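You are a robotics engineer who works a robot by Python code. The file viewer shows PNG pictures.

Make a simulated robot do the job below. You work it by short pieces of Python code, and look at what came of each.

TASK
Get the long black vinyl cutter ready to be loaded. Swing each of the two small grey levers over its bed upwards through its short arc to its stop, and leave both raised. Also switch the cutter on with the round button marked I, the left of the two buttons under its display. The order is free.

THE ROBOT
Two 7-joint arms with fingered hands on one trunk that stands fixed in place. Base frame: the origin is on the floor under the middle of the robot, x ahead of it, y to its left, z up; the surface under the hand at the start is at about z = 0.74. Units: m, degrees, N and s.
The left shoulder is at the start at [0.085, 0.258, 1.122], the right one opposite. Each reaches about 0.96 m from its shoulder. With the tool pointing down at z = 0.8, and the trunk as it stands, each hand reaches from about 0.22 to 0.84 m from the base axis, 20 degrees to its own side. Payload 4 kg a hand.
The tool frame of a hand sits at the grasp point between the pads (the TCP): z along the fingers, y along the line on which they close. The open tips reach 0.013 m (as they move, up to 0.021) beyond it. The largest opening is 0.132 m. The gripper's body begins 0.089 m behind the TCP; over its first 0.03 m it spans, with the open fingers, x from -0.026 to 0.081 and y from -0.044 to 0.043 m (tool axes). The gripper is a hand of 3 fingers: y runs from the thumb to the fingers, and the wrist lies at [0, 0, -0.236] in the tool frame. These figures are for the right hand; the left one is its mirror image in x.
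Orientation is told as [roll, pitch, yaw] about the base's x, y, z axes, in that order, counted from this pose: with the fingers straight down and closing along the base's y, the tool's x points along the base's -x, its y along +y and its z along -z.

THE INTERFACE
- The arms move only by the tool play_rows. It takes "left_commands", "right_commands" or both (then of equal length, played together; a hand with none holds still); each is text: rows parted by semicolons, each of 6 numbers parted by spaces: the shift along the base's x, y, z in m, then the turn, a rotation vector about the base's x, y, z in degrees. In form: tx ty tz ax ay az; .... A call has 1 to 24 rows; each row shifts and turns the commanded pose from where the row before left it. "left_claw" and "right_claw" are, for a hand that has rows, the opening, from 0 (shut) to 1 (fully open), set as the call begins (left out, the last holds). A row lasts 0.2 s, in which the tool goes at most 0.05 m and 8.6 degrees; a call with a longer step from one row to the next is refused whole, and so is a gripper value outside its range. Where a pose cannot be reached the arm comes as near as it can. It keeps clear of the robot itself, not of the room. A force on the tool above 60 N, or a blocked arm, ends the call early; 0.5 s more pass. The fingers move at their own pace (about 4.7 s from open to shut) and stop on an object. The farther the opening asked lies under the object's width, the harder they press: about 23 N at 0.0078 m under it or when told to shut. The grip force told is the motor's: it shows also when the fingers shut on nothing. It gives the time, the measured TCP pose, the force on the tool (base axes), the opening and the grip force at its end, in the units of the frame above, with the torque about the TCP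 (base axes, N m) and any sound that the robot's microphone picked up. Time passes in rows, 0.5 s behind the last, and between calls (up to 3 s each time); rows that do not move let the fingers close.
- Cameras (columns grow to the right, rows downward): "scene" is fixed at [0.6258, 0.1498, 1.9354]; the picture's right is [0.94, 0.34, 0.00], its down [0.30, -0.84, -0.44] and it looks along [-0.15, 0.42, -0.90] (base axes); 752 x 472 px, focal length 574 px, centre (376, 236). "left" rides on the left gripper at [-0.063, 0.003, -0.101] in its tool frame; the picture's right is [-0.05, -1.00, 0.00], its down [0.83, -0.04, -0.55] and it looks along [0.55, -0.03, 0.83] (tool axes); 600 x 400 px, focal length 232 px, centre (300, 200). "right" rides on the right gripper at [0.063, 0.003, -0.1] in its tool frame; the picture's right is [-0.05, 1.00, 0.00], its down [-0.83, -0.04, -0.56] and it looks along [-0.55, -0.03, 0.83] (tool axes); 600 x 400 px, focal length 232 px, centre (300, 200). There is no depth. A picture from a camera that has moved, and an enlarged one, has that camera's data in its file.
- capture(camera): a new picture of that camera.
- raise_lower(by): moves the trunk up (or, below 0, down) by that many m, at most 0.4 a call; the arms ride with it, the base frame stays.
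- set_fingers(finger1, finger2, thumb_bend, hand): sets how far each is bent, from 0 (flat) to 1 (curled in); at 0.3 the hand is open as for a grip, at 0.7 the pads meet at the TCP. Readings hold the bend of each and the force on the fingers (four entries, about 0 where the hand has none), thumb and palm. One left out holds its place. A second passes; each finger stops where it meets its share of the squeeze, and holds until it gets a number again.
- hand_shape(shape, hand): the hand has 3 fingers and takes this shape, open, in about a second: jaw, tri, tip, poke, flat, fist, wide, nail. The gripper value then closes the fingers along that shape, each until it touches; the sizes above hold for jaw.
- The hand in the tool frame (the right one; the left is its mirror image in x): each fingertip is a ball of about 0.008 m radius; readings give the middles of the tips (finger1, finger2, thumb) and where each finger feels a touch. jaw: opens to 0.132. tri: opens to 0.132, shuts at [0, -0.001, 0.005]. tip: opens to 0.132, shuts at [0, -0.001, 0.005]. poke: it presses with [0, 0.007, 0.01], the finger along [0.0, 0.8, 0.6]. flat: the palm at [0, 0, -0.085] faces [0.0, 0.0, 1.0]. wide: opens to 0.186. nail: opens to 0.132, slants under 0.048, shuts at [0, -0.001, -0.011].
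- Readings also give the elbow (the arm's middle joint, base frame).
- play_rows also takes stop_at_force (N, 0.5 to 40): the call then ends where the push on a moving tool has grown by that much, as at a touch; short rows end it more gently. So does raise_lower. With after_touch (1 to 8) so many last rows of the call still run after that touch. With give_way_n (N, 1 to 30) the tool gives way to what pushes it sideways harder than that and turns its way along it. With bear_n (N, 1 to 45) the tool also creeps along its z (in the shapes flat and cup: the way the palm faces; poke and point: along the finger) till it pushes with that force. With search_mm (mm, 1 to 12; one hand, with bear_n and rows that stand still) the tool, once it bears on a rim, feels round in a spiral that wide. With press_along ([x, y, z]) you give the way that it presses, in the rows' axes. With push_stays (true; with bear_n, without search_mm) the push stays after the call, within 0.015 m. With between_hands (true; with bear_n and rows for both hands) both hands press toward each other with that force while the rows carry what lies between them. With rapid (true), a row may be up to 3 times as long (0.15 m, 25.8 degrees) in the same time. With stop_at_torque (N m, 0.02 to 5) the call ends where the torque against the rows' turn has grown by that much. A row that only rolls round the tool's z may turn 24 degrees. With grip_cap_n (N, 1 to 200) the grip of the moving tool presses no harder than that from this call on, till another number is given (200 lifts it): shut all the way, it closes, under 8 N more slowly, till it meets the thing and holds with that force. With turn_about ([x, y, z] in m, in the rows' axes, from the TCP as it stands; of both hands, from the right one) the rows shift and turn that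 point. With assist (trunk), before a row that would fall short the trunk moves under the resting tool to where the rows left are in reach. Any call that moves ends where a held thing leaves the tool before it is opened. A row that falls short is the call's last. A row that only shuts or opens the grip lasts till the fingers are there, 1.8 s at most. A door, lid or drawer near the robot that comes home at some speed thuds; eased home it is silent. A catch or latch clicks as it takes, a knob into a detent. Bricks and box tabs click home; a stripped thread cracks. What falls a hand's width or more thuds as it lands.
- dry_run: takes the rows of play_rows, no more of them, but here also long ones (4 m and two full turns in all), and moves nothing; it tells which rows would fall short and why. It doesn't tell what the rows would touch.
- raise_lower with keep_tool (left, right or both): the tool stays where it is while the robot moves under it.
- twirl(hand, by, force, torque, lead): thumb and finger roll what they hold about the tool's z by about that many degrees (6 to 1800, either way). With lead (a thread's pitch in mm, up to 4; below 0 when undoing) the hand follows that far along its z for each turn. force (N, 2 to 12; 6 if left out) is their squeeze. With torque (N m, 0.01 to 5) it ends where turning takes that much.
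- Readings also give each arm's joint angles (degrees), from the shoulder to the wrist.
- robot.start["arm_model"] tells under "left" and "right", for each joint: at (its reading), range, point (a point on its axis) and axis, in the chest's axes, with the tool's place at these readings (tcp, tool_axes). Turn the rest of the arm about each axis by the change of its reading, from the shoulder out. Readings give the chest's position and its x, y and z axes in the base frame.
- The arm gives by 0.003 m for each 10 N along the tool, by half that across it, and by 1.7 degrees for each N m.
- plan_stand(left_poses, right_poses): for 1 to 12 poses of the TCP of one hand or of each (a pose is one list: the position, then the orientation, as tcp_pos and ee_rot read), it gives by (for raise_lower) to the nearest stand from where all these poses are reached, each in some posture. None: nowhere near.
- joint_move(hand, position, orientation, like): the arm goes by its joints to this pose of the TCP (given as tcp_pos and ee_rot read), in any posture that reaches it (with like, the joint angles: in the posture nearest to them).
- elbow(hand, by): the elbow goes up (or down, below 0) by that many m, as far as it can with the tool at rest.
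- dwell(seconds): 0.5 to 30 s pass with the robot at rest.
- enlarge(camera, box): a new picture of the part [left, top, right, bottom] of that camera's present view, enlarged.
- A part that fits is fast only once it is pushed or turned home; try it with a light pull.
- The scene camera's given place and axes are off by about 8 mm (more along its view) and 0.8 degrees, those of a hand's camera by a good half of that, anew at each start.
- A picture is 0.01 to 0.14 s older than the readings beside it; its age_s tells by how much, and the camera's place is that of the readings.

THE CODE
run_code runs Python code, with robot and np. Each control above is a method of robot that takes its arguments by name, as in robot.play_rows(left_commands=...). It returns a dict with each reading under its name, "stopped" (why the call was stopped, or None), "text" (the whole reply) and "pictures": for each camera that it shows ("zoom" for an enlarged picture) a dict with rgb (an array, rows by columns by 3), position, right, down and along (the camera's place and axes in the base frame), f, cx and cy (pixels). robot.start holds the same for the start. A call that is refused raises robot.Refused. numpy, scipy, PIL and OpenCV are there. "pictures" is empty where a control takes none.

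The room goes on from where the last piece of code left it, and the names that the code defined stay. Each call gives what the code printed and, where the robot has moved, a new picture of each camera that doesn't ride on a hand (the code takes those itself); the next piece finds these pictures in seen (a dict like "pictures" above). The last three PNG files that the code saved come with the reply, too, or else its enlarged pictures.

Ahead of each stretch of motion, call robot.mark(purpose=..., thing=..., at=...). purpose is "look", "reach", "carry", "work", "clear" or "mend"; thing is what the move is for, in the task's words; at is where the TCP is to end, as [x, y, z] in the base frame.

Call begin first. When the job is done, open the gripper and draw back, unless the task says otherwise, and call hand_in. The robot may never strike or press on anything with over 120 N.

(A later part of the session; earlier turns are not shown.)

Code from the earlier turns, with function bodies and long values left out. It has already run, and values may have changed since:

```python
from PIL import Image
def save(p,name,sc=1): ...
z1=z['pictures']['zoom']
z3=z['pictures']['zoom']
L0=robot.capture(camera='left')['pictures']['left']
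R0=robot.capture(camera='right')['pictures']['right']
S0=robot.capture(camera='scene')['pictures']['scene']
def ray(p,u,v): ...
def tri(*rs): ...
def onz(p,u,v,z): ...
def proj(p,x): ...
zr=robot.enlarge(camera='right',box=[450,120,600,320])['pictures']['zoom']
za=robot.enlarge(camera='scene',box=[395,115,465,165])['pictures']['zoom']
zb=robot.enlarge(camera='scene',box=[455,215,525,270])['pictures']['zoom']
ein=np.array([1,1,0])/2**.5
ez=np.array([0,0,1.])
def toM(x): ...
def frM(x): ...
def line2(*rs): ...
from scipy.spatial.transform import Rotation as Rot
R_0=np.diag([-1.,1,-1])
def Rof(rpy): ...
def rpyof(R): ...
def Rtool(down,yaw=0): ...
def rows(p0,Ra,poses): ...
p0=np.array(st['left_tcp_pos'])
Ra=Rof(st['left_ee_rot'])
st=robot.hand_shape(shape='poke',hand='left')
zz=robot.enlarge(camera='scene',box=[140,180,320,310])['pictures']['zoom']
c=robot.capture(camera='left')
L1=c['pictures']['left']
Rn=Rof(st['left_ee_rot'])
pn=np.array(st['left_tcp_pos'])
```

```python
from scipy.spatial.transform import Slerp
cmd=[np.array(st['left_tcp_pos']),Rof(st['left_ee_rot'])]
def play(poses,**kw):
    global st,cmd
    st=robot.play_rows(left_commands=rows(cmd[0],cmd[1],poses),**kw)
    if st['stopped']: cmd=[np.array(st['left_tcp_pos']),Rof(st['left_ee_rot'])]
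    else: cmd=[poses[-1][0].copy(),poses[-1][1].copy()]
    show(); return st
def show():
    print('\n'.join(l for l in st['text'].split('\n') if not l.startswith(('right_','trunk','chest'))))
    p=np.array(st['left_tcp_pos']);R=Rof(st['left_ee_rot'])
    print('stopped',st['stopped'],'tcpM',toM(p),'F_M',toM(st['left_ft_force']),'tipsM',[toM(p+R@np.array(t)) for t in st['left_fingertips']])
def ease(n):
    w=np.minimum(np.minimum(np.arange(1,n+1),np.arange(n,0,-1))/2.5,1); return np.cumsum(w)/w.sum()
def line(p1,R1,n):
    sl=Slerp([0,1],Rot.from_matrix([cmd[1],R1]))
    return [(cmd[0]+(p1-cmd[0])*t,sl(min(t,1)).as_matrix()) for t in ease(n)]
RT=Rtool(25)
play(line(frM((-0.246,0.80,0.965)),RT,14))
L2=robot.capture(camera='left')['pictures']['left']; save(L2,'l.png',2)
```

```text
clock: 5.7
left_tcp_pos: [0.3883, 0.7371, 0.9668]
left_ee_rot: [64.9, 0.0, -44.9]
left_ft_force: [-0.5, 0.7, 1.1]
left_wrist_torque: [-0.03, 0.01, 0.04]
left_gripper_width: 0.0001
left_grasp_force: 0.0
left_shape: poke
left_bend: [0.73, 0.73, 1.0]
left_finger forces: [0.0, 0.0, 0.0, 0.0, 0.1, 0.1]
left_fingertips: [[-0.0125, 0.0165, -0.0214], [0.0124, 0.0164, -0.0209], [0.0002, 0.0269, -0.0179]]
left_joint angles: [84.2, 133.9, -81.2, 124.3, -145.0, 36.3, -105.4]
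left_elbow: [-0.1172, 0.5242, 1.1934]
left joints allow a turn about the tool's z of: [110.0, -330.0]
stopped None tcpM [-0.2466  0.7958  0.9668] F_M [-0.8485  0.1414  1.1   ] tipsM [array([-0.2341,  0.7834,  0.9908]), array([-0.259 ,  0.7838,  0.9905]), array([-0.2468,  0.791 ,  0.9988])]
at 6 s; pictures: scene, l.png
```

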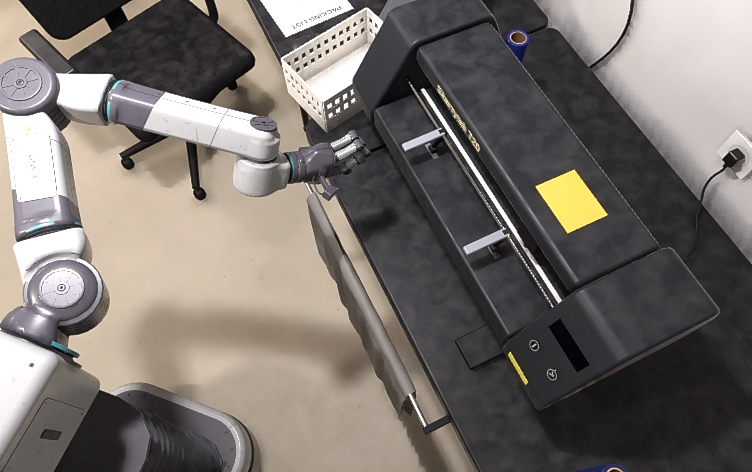

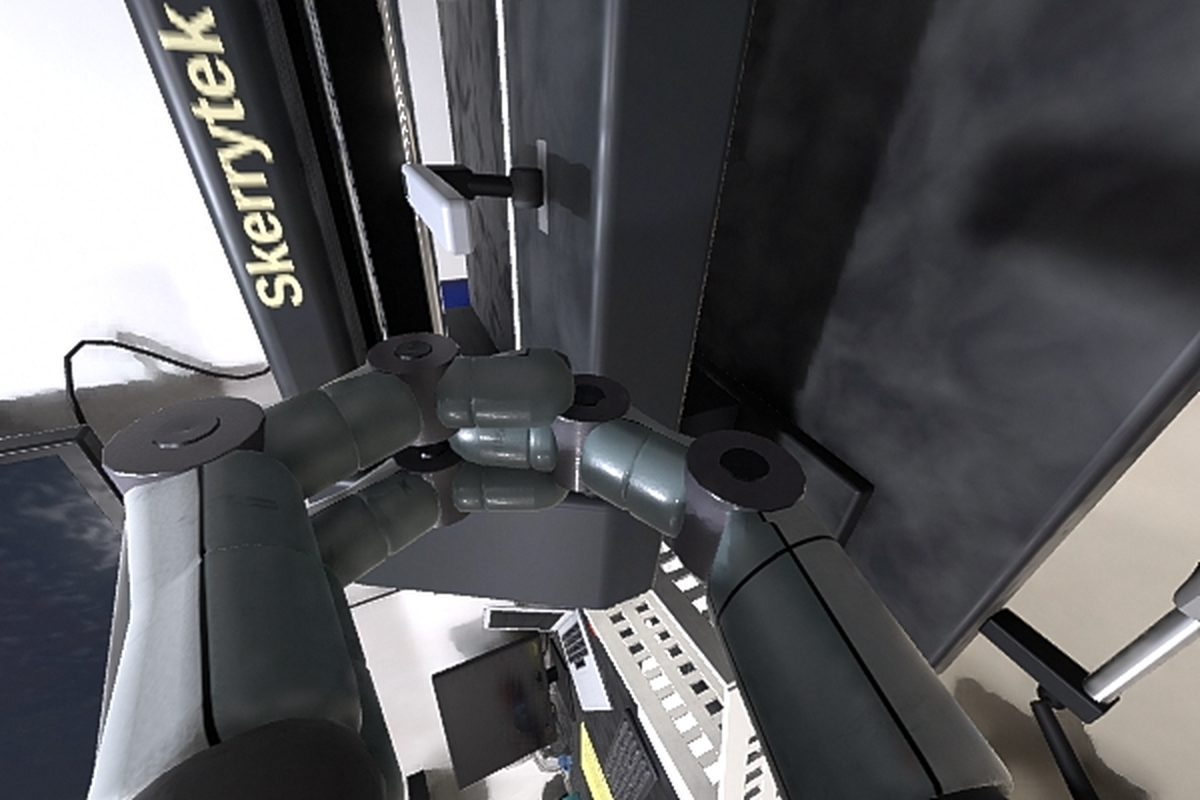

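```python
Rn=Rof(st['left_ee_rot']);pn=np.array(st['left_tcp_pos'])
for t in st['left_fingertips']+[[0,0.007,0.01]]: print(2*proj(L2,pn+Rn@np.array(t)))
def ontoolx(p,u,v,x,pn,Rn):
    o,d=ray(p,u,v);o=Rn.T@(o-pn);d=Rn.T@d; return o+d*(x-o[0])/d[0]
print('thumb PIP',ontoolx(L2,745/2,465/2,-0.01,pn,Rn),'DIP',ontoolx(L2,590/2,397/2,-0.009,pn,Rn))
print('f1 PIP',ontoolx(L2,185/2,432/2,-0.022,pn,Rn),'DIP',ontoolx(L2,413/2,350/2,-0.021,pn,Rn))
p00=np.array(robot.start['left_tcp_pos']);R00=Rof(robot.start['left_ee_rot'])
print('open thumb PIP',ontoolx(L0,988/2,508/2,-0.01,p00,R00),'DIP',ontoolx(L0,945/2,403/2,-0.009,p00,R00))
for t in robot.start['left_fingertips']: print(2*proj(L0,p00+R00@np.array(t)))
zl=robot.enlarge(camera='left',box=[180,55,300,135])['pictures']['zoom']; save(zl,'zl.png',2)
zs=robot.enlarge(camera='scene',box=[300,110,460,200])['pictures']['zoom']; save(zs,'zs.png',2)
for t in st['left_fingertips']+[[-0.063,0.003,-0.101]]: print(2*proj(zs,pn+Rn@np.array(t)))
```

```text
[528.1414 389.4669]
[532.5399 479.8888]
[484.6295 427.6809]
[579.7768 367.8255]
thumb PIP [-0.01   -0.0231 -0.0387] DIP [-0.009   0.0041 -0.0178]
f1 PIP [-0.022   0.0579 -0.0503] DIP [-0.021   0.0372 -0.0229]
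open thumb PIP [-0.01   -0.0608 -0.0487] DIP [-0.009  -0.0747 -0.0165]
[298.9723 317.1617]
[327.0538 401.6395]
[881.9636 388.9001]
[567.257 576.375]
[519.5221 485.7799]
[574.0354 495.4255]
[312.9216 853.4874]
at 6 s; pictures: zl.png, zs.png
```

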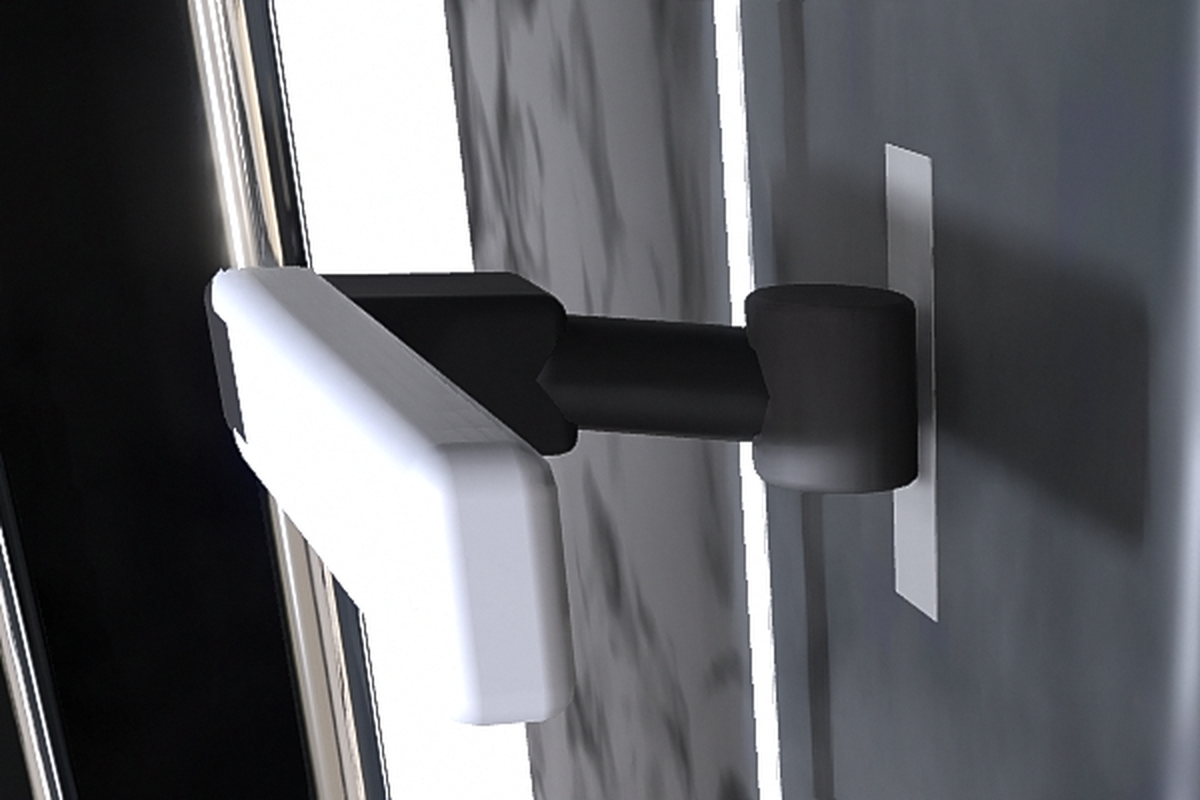

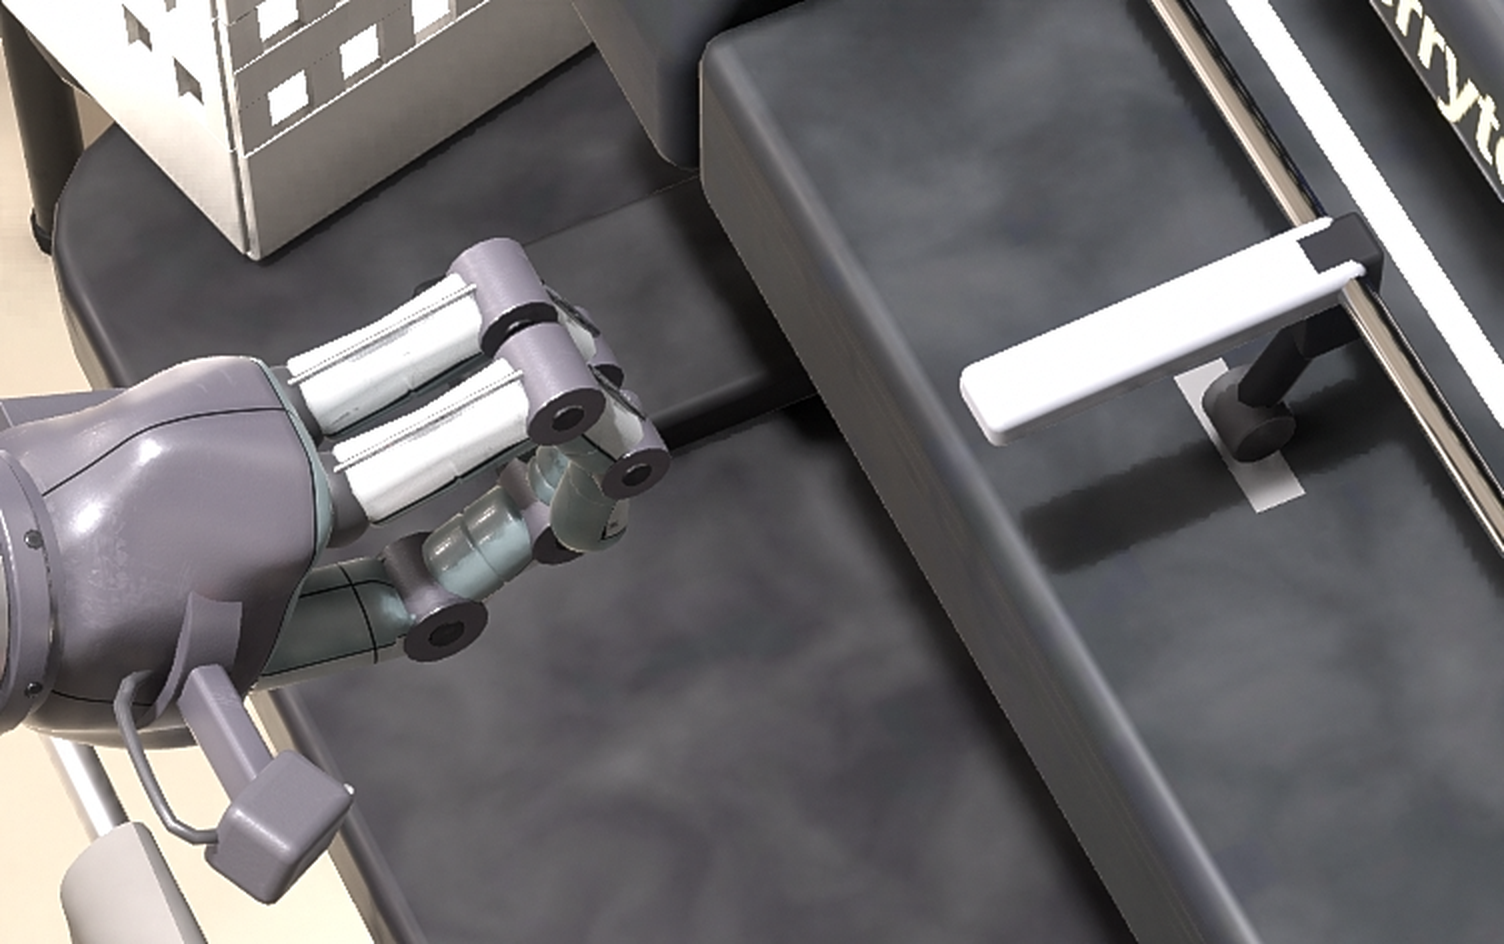

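```python
from scipy.optimize import least_squares
def corr(p,c):
    B=np.array([p['right'],p['down'],p['along']]).T
    B2=B@Rot.from_rotvec(c[3:]).as_matrix()
    q=dict(p);q['position']=np.array(p['position'])+B@c[:3];q['right'],q['down'],q['along']=B2.T
    return q
OBS=[] # (name, cam, pic, u, v, sigma_rad)
def ob(n,cam,p,u,v,sg=None): OBS.append((n,cam,p,u,v,sg or {'s':0.0006,'l':0.003,'r':0.002}[cam]))
FIX={}
for n,a,b in [('btn',(314,179),(989,502)),('dBL',(370,103),(1120,581)),('dTL',(416,72),(1189,643)),('dTR',(532,256),(973,730))]:
    ob(n,'s',z3,*a); ob(n,'r',zr,b[0]/2,b[1]/2)
for n,a,b in [('gLF',(655,565),(937,621)),('gLB',(752,527),(897,590)),('gRF',(824,836),(931,158)),('gRB',(918,797),(886,144)),('nL',(902,290),(243,440)),('nR',(944,358),(227,320))]:
    ob(n,'s',za,a[0]/2,a[1]/2); ob(n,'l',zl,b[0]/2,b[1]/2)
ob('Atip','s',za,268/2,608/2,0.001); ob('Atip','l',zl,455/2,590/2,0.005)
# fingertips as anchors
for i,(u,v) in {0:(308,322),2:(898,392)}.items():
    FIX['o%d'%i]=p00+R00@np.array(robot.start['left_fingertips'][i]); ob('o%d'%i,'l',L0,u/2,v/2,0.012)
FIX['c0']=pn+Rn@np.array(st['left_fingertips'][0]); ob('c0','l',L2,538/2,388/2,0.012); ob('c0','s',zs,590/2,514/2,0.001)
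pr=np.array(robot.start['right_tcp_pos']);Rr=Rof(robot.start['right_ee_rot'])
for i,(u,v) in {0:(896,332),2:(323,402)}.items():
    FIX['r%d'%i]=pr+Rr@np.array(robot.start['right_fingertips'][i]); ob('r%d'%i,'r',R0,u/2,v/2,0.012)
for n,a,b in [('tPIP',(446,631),(745,465)),('fPIP',(567,416),(185,432)),('fDIP',(636,474),(413,350))]:
    ob(n,'s',zs,a[0]/2,a[1]/2); ob(n,'l',L2,b[0]/2,b[1]/2,0.008)
def BA():
    names=sorted({o[0] for o in OBS}-set(FIX))
    x0=np.concatenate([np.zeros(18)]+[tri(*[ray(o[2],o[3],o[4]) for o in OBS if o[0]==n])[0] for n in names])
    sig=np.array([.006,.006,.012]+[np.radians(.7)]*3+([.003,.003,.004]+[np.radians(.4)]*3)*2)
    def f(x):
        C={'s':x[:6],'l':x[6:12],'r':x[12:18]};X=dict(zip(names,x[18:].reshape(-1,3)));X.update(FIX)
        r=[x[:18]/sig]
        for n,c,p,u,v,sg in OBS: r.append((proj(corr(p,C[c]),X[n])-[u,v])/p['f']/sg)
        return np.concatenate(r)
    s=least_squares(f,x0);x=s.x
    cov=np.linalg.inv(s.jac.T@s.jac);sd=np.sqrt(np.diag(cov))
    print('cost',2*s.cost,len(s.fun)-len(x)); print(x[:18].reshape(3,6))
    X=dict(zip(names,x[18:].reshape(-1,3)))
    for n,e in zip(names,sd[18:].reshape(-1,3)): print(n,toM(X[n]),e)
    return {'s':x[:6],'l':x[6:12],'r':x[12:18]},X
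C,X=BA()
zt=(X['nL'][2]+X['nR'][2])/2
for a,b in [(332,606),(956,273),(1003,348)]: print(toM(onz(corr(zb,C['s']),a/2,b/2,zt)))
print('rod',line2(ray(corr(za,C['s']),1045/2,420/2),ray(corr(zl,C['l']),268/2,240/2)))
```

```text
cost 6.874981917642209 26
[[ 0.0002  0.0035  0.0008 -0.0085 -0.0039  0.0003]
 [-0.0023 -0.      0.0011  0.0019 -0.0025 -0.0005]
 [-0.002  -0.0023 -0.0015  0.0016  0.0008 -0.0013]]
Atip [-0.2239  0.8697  0.9912] [0.0012 0.0019 0.0012]
btn [0.2192 0.9003 0.9612] [0.0039 0.0039 0.0063]
dBL [0.2067 0.9244 1.0022] [0.0039 0.004  0.006 ]
dTL [0.207  0.9386 1.0275] [0.004  0.0041 0.0058]
dTR [0.2915 0.9381 1.0285] [0.0048 0.0041 0.0058]
fDIP [-0.2253  0.791   1.0121] [0.0008 0.0014 0.001 ]
fPIP [-0.225   0.7764  1.0423] [0.0008 0.0013 0.001 ]
gLB [-0.2434  0.9413  0.9373] [0.0012 0.0022 0.0016]
gLF [-0.2435  0.9292  0.9374] [0.0012 0.0022 0.0016]
gRB [-0.2041  0.9412  0.9375] [0.0013 0.002  0.0015]
gRF [-0.2041  0.9297  0.9373] [0.0012 0.002  0.0015]
nL [-0.2286  0.946   0.9965] [0.0012 0.002  0.0013]
nR [-0.219   0.946   0.9963] [0.0012 0.0019 0.0013]
tPIP [-0.2342  0.7504  0.967 ] [0.001  0.0026 0.0027]
[0.0236 0.8686 0.9964]
[0.0178 0.9471 0.9964]
[0.0276 0.9471 0.9964]
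rod [0.9541 0.991 ]
at 6 s; pictures: none, as the robot has not moved
```

```python
robot.mark(purpose='reach',thing='left small grey lever',at=list(map(float,frM((-0.224,0.888,0.988)))))
st=robot.set_fingers(thumb_bend=0.58,hand='left'); show()
L3=robot.capture(camera='left')['pictures']['left']; save(L3,'l.png',2)
zs3=robot.enlarge(camera='scene',box=[300,110,460,200])['pictures']['zoom']; save(zs3,'zs.png',2)
```

```text
clock: 6.8
left_tcp_pos: [0.3882, 0.7373, 0.9667]
left_ee_rot: [64.8, 0.0, -45.0]
left_ft_force: [-0.2, 0.0, -0.3]
left_mean force: [0.03, 0.12, -0.03]
left_wrist_torque: [-0.01, 0.04, -0.02]
left_gripper_width: 0.0001
left_grasp_force: 0.0
left_shape: fingers
left_bend: [0.76, 0.76, 0.96]
left_finger forces: [0.1, 0.1, 0.0, 0.1, 0.0, 0.0]
left_fingertips: [[-0.0125, 0.0135, -0.0237], [0.0118, 0.0134, -0.0236], [0.0008, 0.0216, -0.0234]]
left_joint angles: [84.1, 133.9, -81.2, 124.3, -145.0, 36.3, -105.4]
left_elbow: [-0.1172, 0.5242, 1.1934]
stopped None tcpM [-0.2469  0.7958  0.9667] F_M [-0.1414 -0.1414 -0.3   ] tipsM [array([-0.2344,  0.7802,  0.989 ]), array([-0.2587,  0.7802,  0.9889]), array([-0.2477,  0.7839,  0.9962])]
at 7 s; pictures: scene, l.png, zs.png
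```

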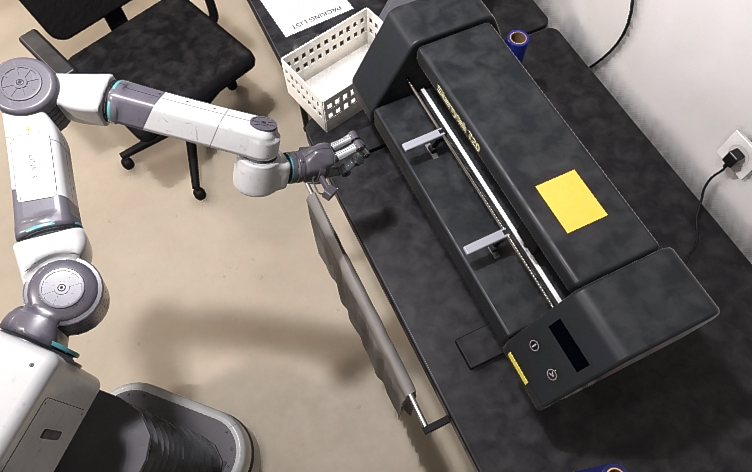

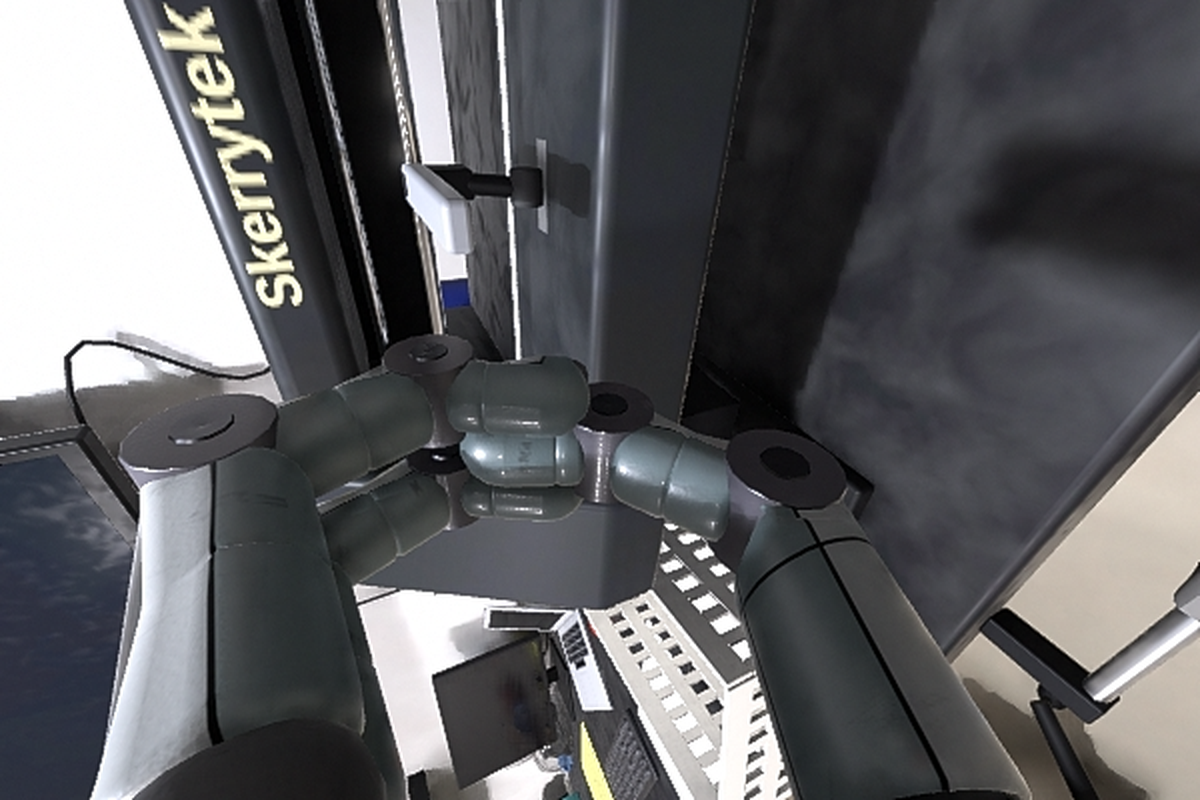

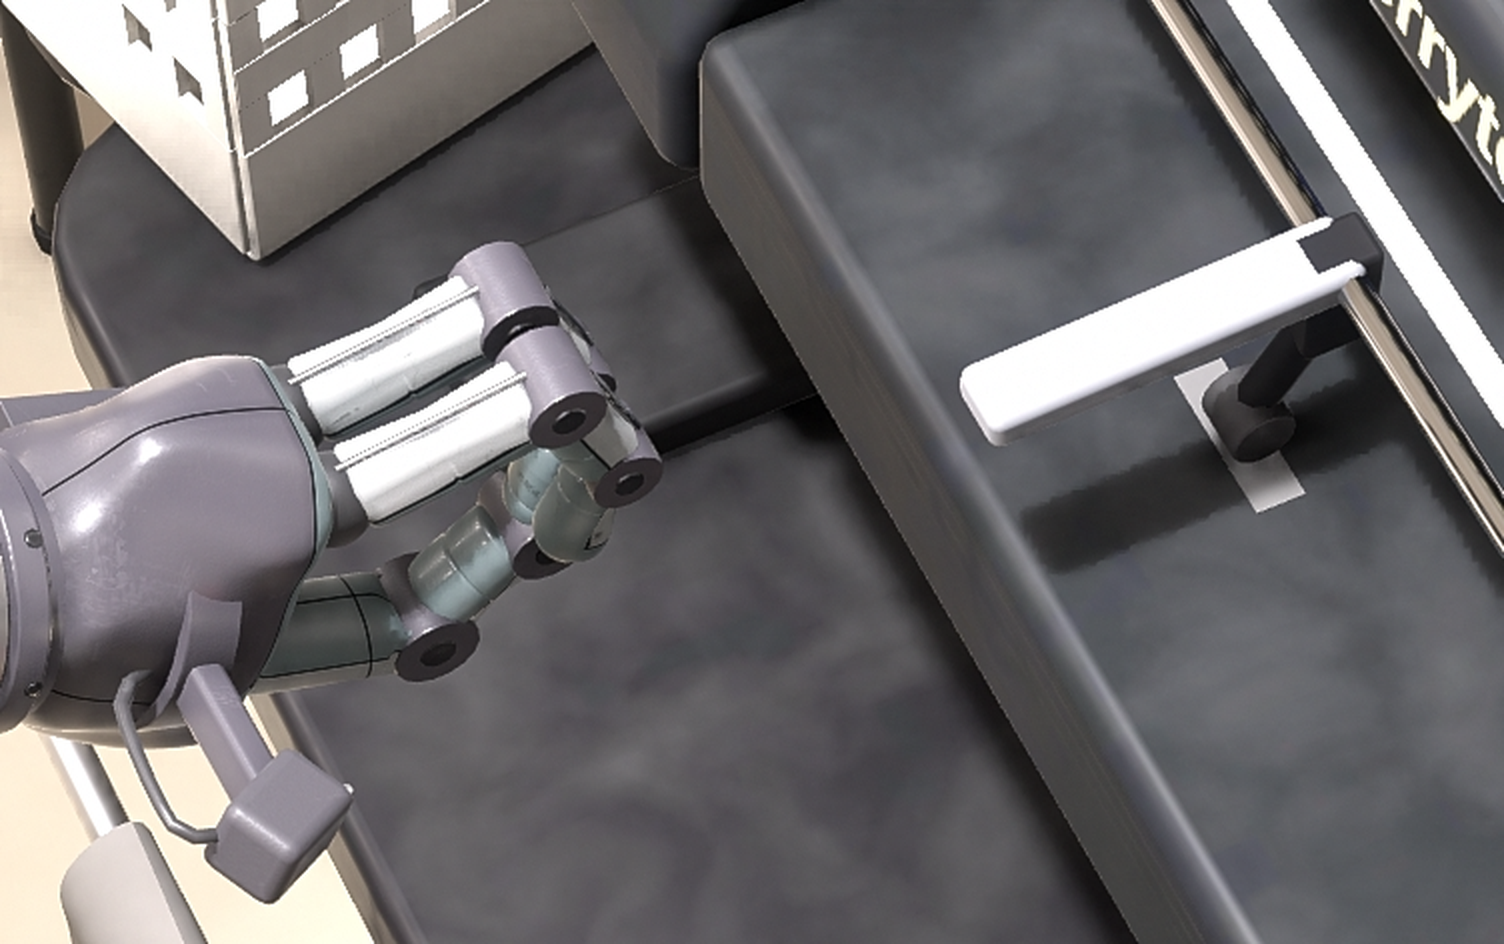

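```python
robot.mark(purpose='mend',thing='left thumb caught between the fingers',at=list(map(float,st['left_tcp_pos'])))
st=robot.set_fingers(finger1=0.3,finger2=0.3,thumb_bend=0.58,hand='left'); show()
L3=robot.capture(camera='left')['pictures']['left']; save(L3,'l.png',2)
zs3=robot.enlarge(camera='scene',box=[300,110,460,200])['pictures']['zoom']; save(zs3,'zs.png',2)
```

```text
clock: 8.1
left_tcp_pos: [0.3883, 0.7372, 0.9667]
left_ee_rot: [64.8, 0.0, -45.0]
left_ft_force: [-0.7, 0.3, 0.5]
left_mean force: [0.15, 0.1, 0.02]
left_wrist_torque: [-0.01, -0.02, 0.01]
left_gripper_width: 0.0001
left_grasp_force: 0.0
left_shape: fingers
left_bend: [0.75, 0.75, 0.87]
left_finger forces: [0.0, 0.0, 0.0, 0.0, 0.1, 0.0]
left_fingertips: [[-0.0113, 0.0106, -0.0172], [0.0122, 0.0118, -0.0167], [-0.0003, 0.0154, -0.0154]]
left_joint angles: [84.1, 133.9, -81.2, 124.3, -145.0, 36.3, -105.4]
left_elbow: [-0.1172, 0.5242, 1.1934]
stopped None tcpM [-0.2467  0.7958  0.9667] F_M [-0.7071 -0.2828  0.5   ] tipsM [array([-0.2354,  0.7848,  0.9836]), array([-0.2589,  0.7858,  0.9845]), array([-0.2464,  0.7885,  0.9872])]
at 8 s; pictures: scene, l.png, zs.png
```

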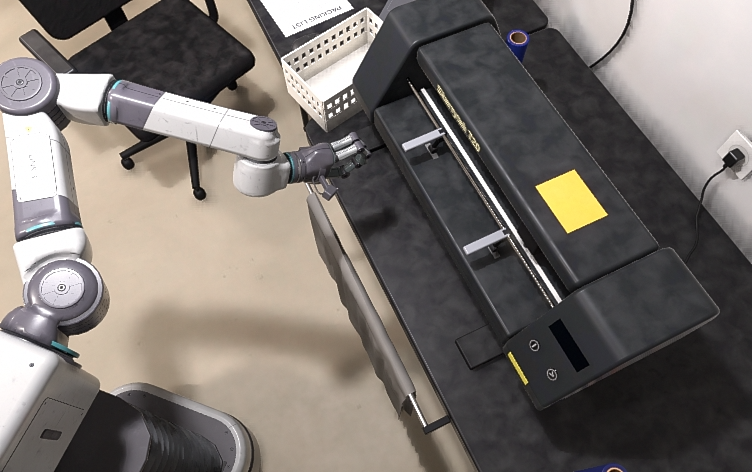

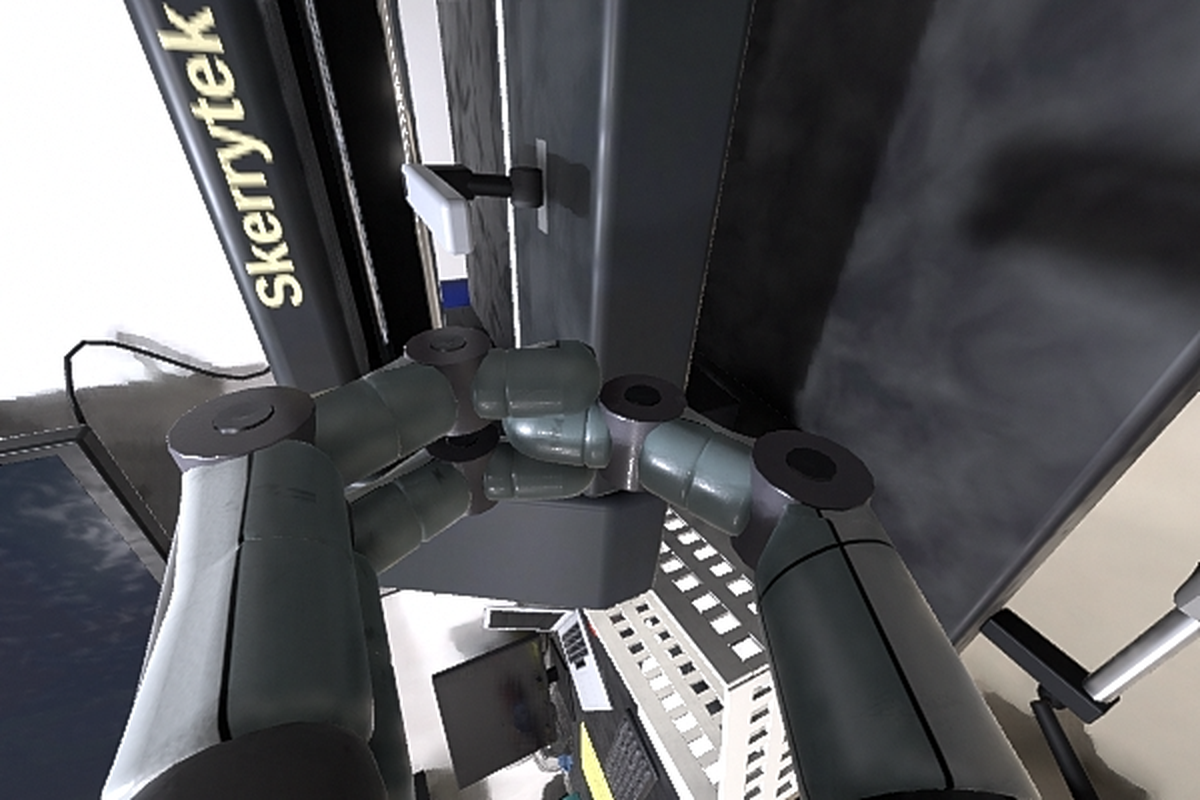

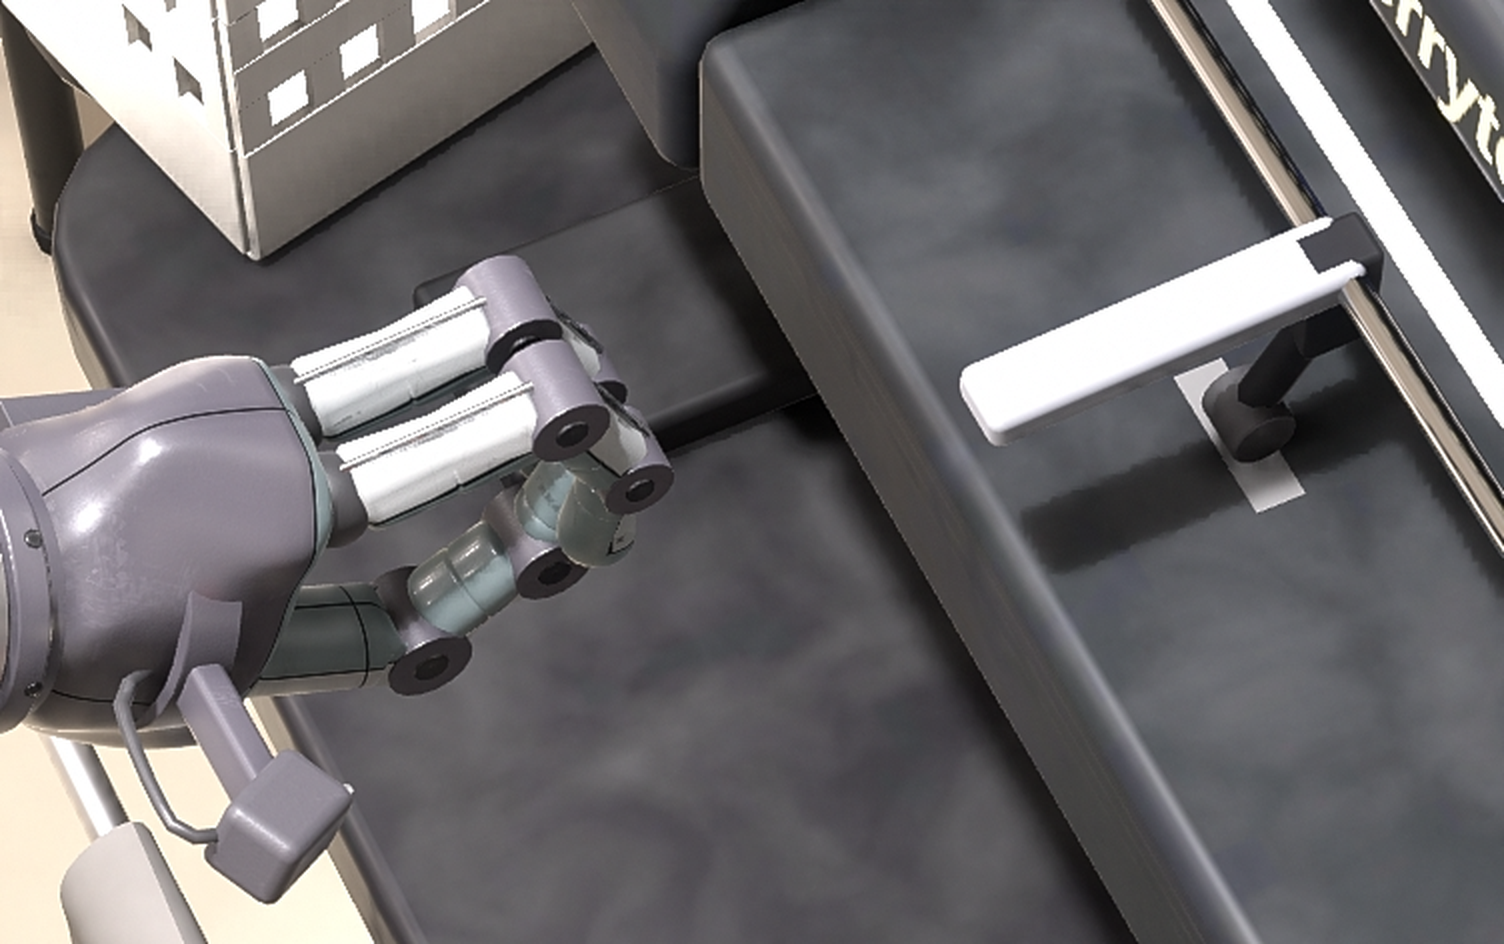

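```python
robot.mark(purpose='reach',thing='left small grey lever',at=list(map(float,frM((-0.224,0.888,0.99)))))
play(line(frM((-0.2235,0.832,0.988)),RT,8))
L4=robot.capture(camera='left')['pictures']['left']; save(L4,'l.png',2)
```

```text
clock: 10.2
left_tcp_pos: [0.4286, 0.7454, 0.9911]
left_ee_rot: [64.8, 0.0, -45.0]
left_ft_force: [-0.9, 0.6, 0.5]
left_wrist_torque: [0.03, -0.01, -0.04]
left_gripper_width: 0.0001
left_grasp_force: 0.0
left_shape: fingers
left_bend: [0.74, 0.74, 0.85]
left_finger forces: [0.0, 0.0, 0.1, 0.0, 0.1, 0.0]
left_fingertips: [[-0.0117, 0.0112, -0.0153], [0.0114, 0.0116, -0.0156], [-0.0005, 0.0137, -0.0136]]
left_joint angles: [81.3, 128.0, -74.9, 119.2, -139.8, 39.1, -108.5]
left_elbow: [-0.0854, 0.5451, 1.1988]
left joints allow a turn about the tool's z of: [120.0, -340.0]
stopped None tcpM [-0.224   0.8301  0.9911] F_M [-1.0607 -0.2121  0.5   ] tipsM [array([-0.2123,  0.8211,  1.0077]), array([-0.2354,  0.821 ,  1.0082]), array([-0.2235,  0.8237,  1.0093])]
at 10 s; pictures: scene, l.png
```

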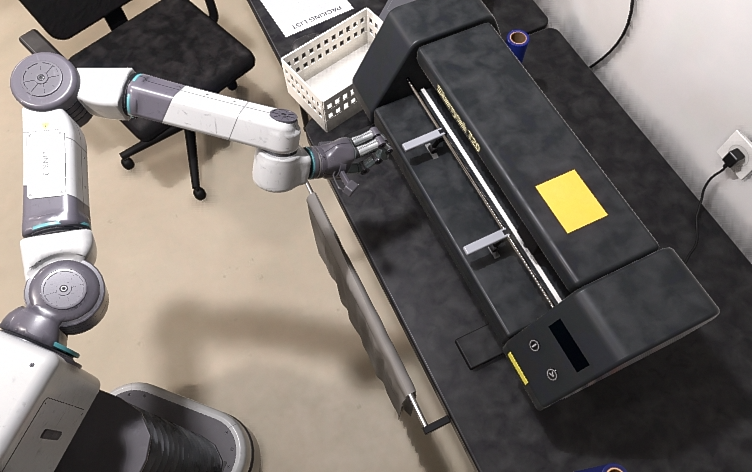

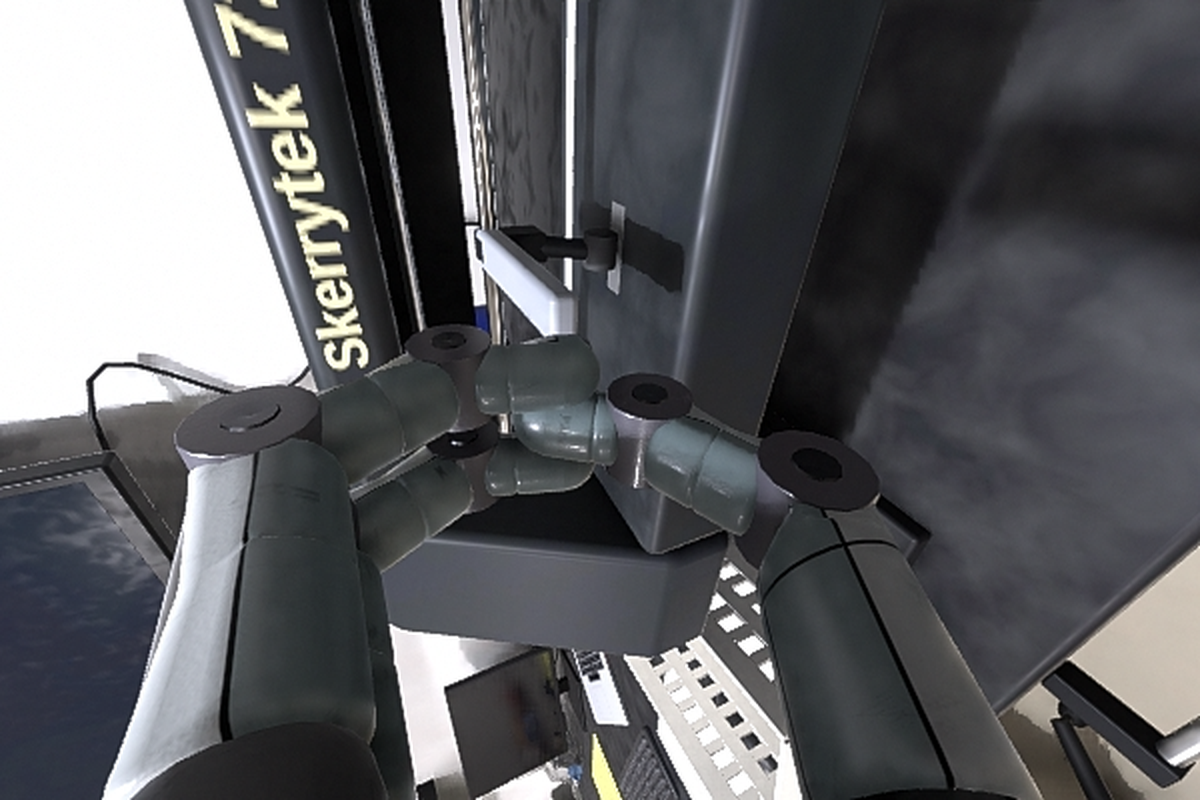

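```python
robot.mark(purpose='mend',thing='left thumb caught between the fingers',at=list(map(float,st['left_tcp_pos'])))
st=robot.hand_shape(shape='jaw',hand='left'); show()
L4=robot.capture(camera='left')['pictures']['left']; save(L4,'l.png',2)
```

```text
clock: 11.1
left_tcp_pos: [0.4287, 0.7452, 0.9911]
left_ee_rot: [64.8, 0.0, -45.0]
left_ft_force: [0.6, 0.2, -0.4]
left_wrist_torque: [0.03, 0.04, 0.0]
left_gripper_width: 0.1303
left_grasp_force: 0.1
left_shape: jaw
left_bend: [0.32, 0.32, 0.31]
left_finger forces: [0.1, 0.0, 0.0, 0.1, 0.0, 0.0]
left_fingertips: [[-0.0127, 0.0708, 0.0066], [0.0119, 0.071, 0.006], [0.0006, -0.0743, 0.0053]]
left_joint angles: [81.3, 128.0, -74.9, 119.2, -139.9, 39.1, -108.5]
left_elbow: [-0.0854, 0.5451, 1.1988]
stopped None tcpM [-0.2238  0.8301  0.9911] F_M [ 0.2828  0.5657 -0.4   ] tipsM [array([-0.2111,  0.8662,  1.0524]), array([-0.2357,  0.8657,  1.0528]), array([-0.2244,  0.8032,  0.9216])]
at 11 s; pictures: scene, l.png
```

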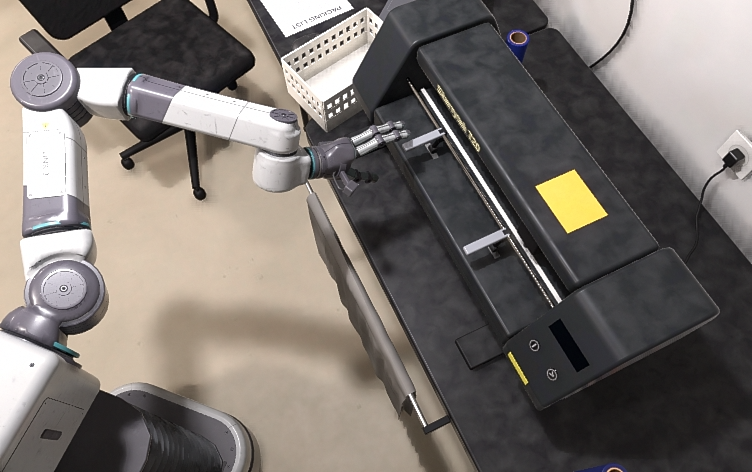

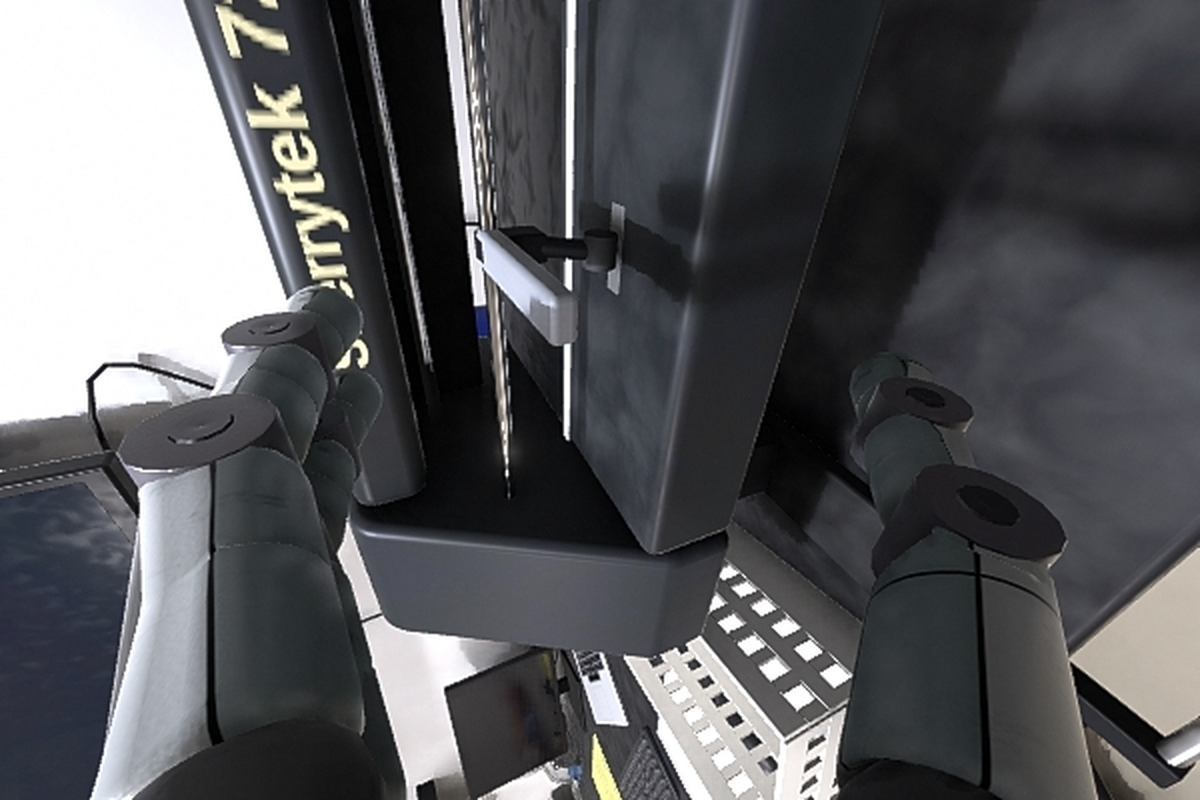

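```python
Lc=corr(L4,C['l'])
for n in ('Atip','gLF','gRF','gRB','nR'): print(n,2*proj(Lc,X[n]))
print('bed edge',line2(ray(corr(zs,C['s']),990/2,530/2),ray(Lc,712/2,180/2)))
print('cover text',line2(ray(corr(z1,C['s']),420,110),ray(Lc,300/2,140/2)))
zl4=robot.enlarge(camera='left',box=[210,90,345,180])['pictures']['zoom']
from PIL import ImageDraw
im=Image.fromarray(zl4['rgb'].astype(np.uint8)).resize((1200,800));d=ImageDraw.Draw(im)
for n in ('Atip','gLF','gLB','gRF','gRB','nR','nL'):
    u,v=2*proj(corr(zl4,C['l']),X[n]);d.ellipse([u-4,v-4,u+4,v+4],outline='red',width=2)
im.save('zl.png')
```

```text
Atip [557.1154 320.4489]
gLF [618.9084 294.7845]
gRF [625.3013 207.1943]
gRB [612.954  201.7077]
nR [482.8019 241.3302]
bed edge [0.875  0.9361]
cover text [0.9645 1.0557]
at 11 s; pictures: zl.png
```

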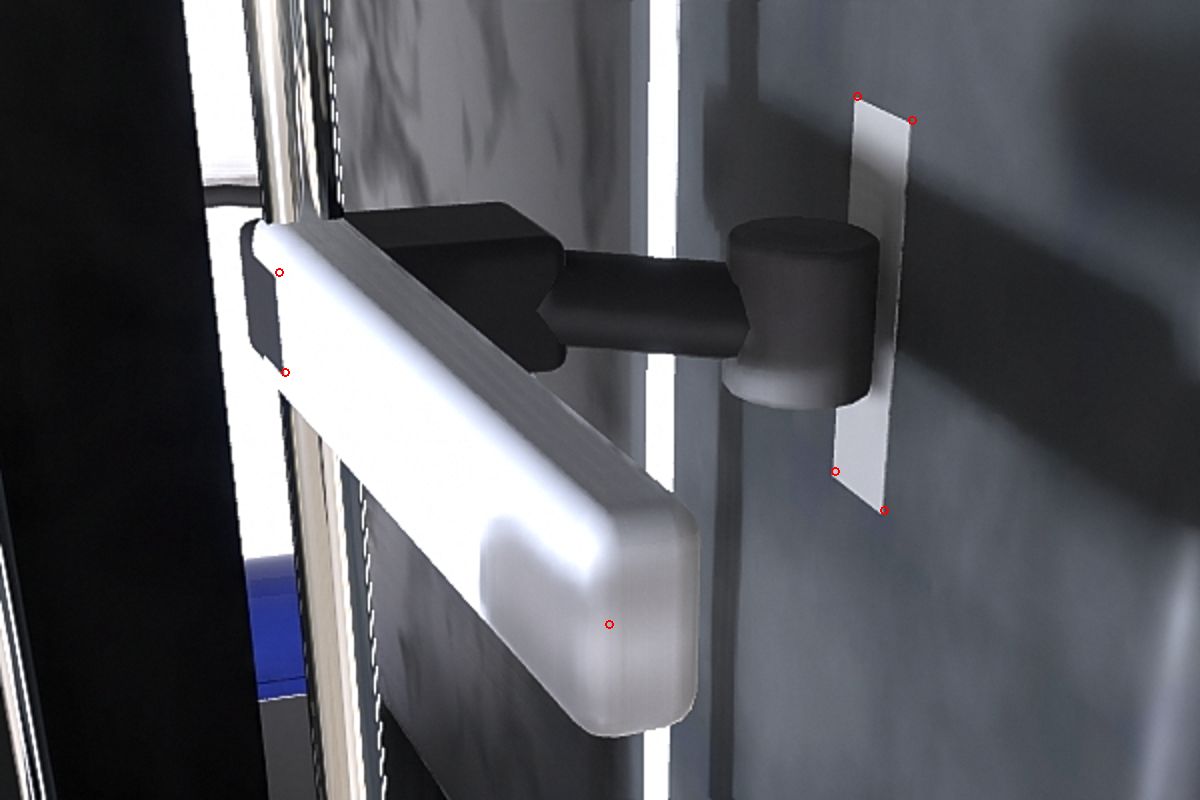

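```python
RT=Rtool(15); TH=np.array([0,-0.041,0.0125])
def tcp_for(m,R=None): return frM(m)-(RT if R is None else R)@TH
rA=-0.2238
goal=tcp_for((rA,0.887,0.961))
robot.mark(purpose='reach',thing='left small grey lever',at=list(map(float,goal)))
play(line(goal,RT,13),left_claw=0.5,stop_at_force=6)
L5=robot.capture(camera='left')['pictures']['left']; save(L5,'l.png',2)
```

```text
clock: 14.3
left_tcp_pos: [0.4658, 0.7827, 1.0064]
left_ee_rot: [74.8, 0.1, -45.2]
left_ft_force: [1.4, -0.2, 0.0]
left_wrist_torque: [0.02, -0.02, -0.01]
left_gripper_width: 0.0658
left_grasp_force: 0.1
left_shape: jaw
left_bend: [0.5, 0.5, 0.5]
left_finger forces: [0.0, 0.0, 0.1, 0.1, 0.0, 0.0]
left_fingertips: [[-0.0117, 0.04, 0.005], [0.0125, 0.0409, 0.0044], [0.0, -0.0411, 0.0037]]
left_joint angles: [88.0, 121.6, -79.8, 114.4, -157.2, 38.4, -99.7]
left_elbow: [-0.0603, 0.5612, 1.1654]
left joints allow a turn about the tool's z of: [90.0, -330.0]
stopped None tcpM [-0.2241  0.8828  1.0064] F_M [1.1314 0.8485 0.    ] tipsM [array([-0.2123,  0.8981,  1.0437]), array([-0.2365,  0.8978,  1.0447]), array([-0.2242,  0.8756,  0.9658])]
at 14 s; pictures: scene, l.png
```

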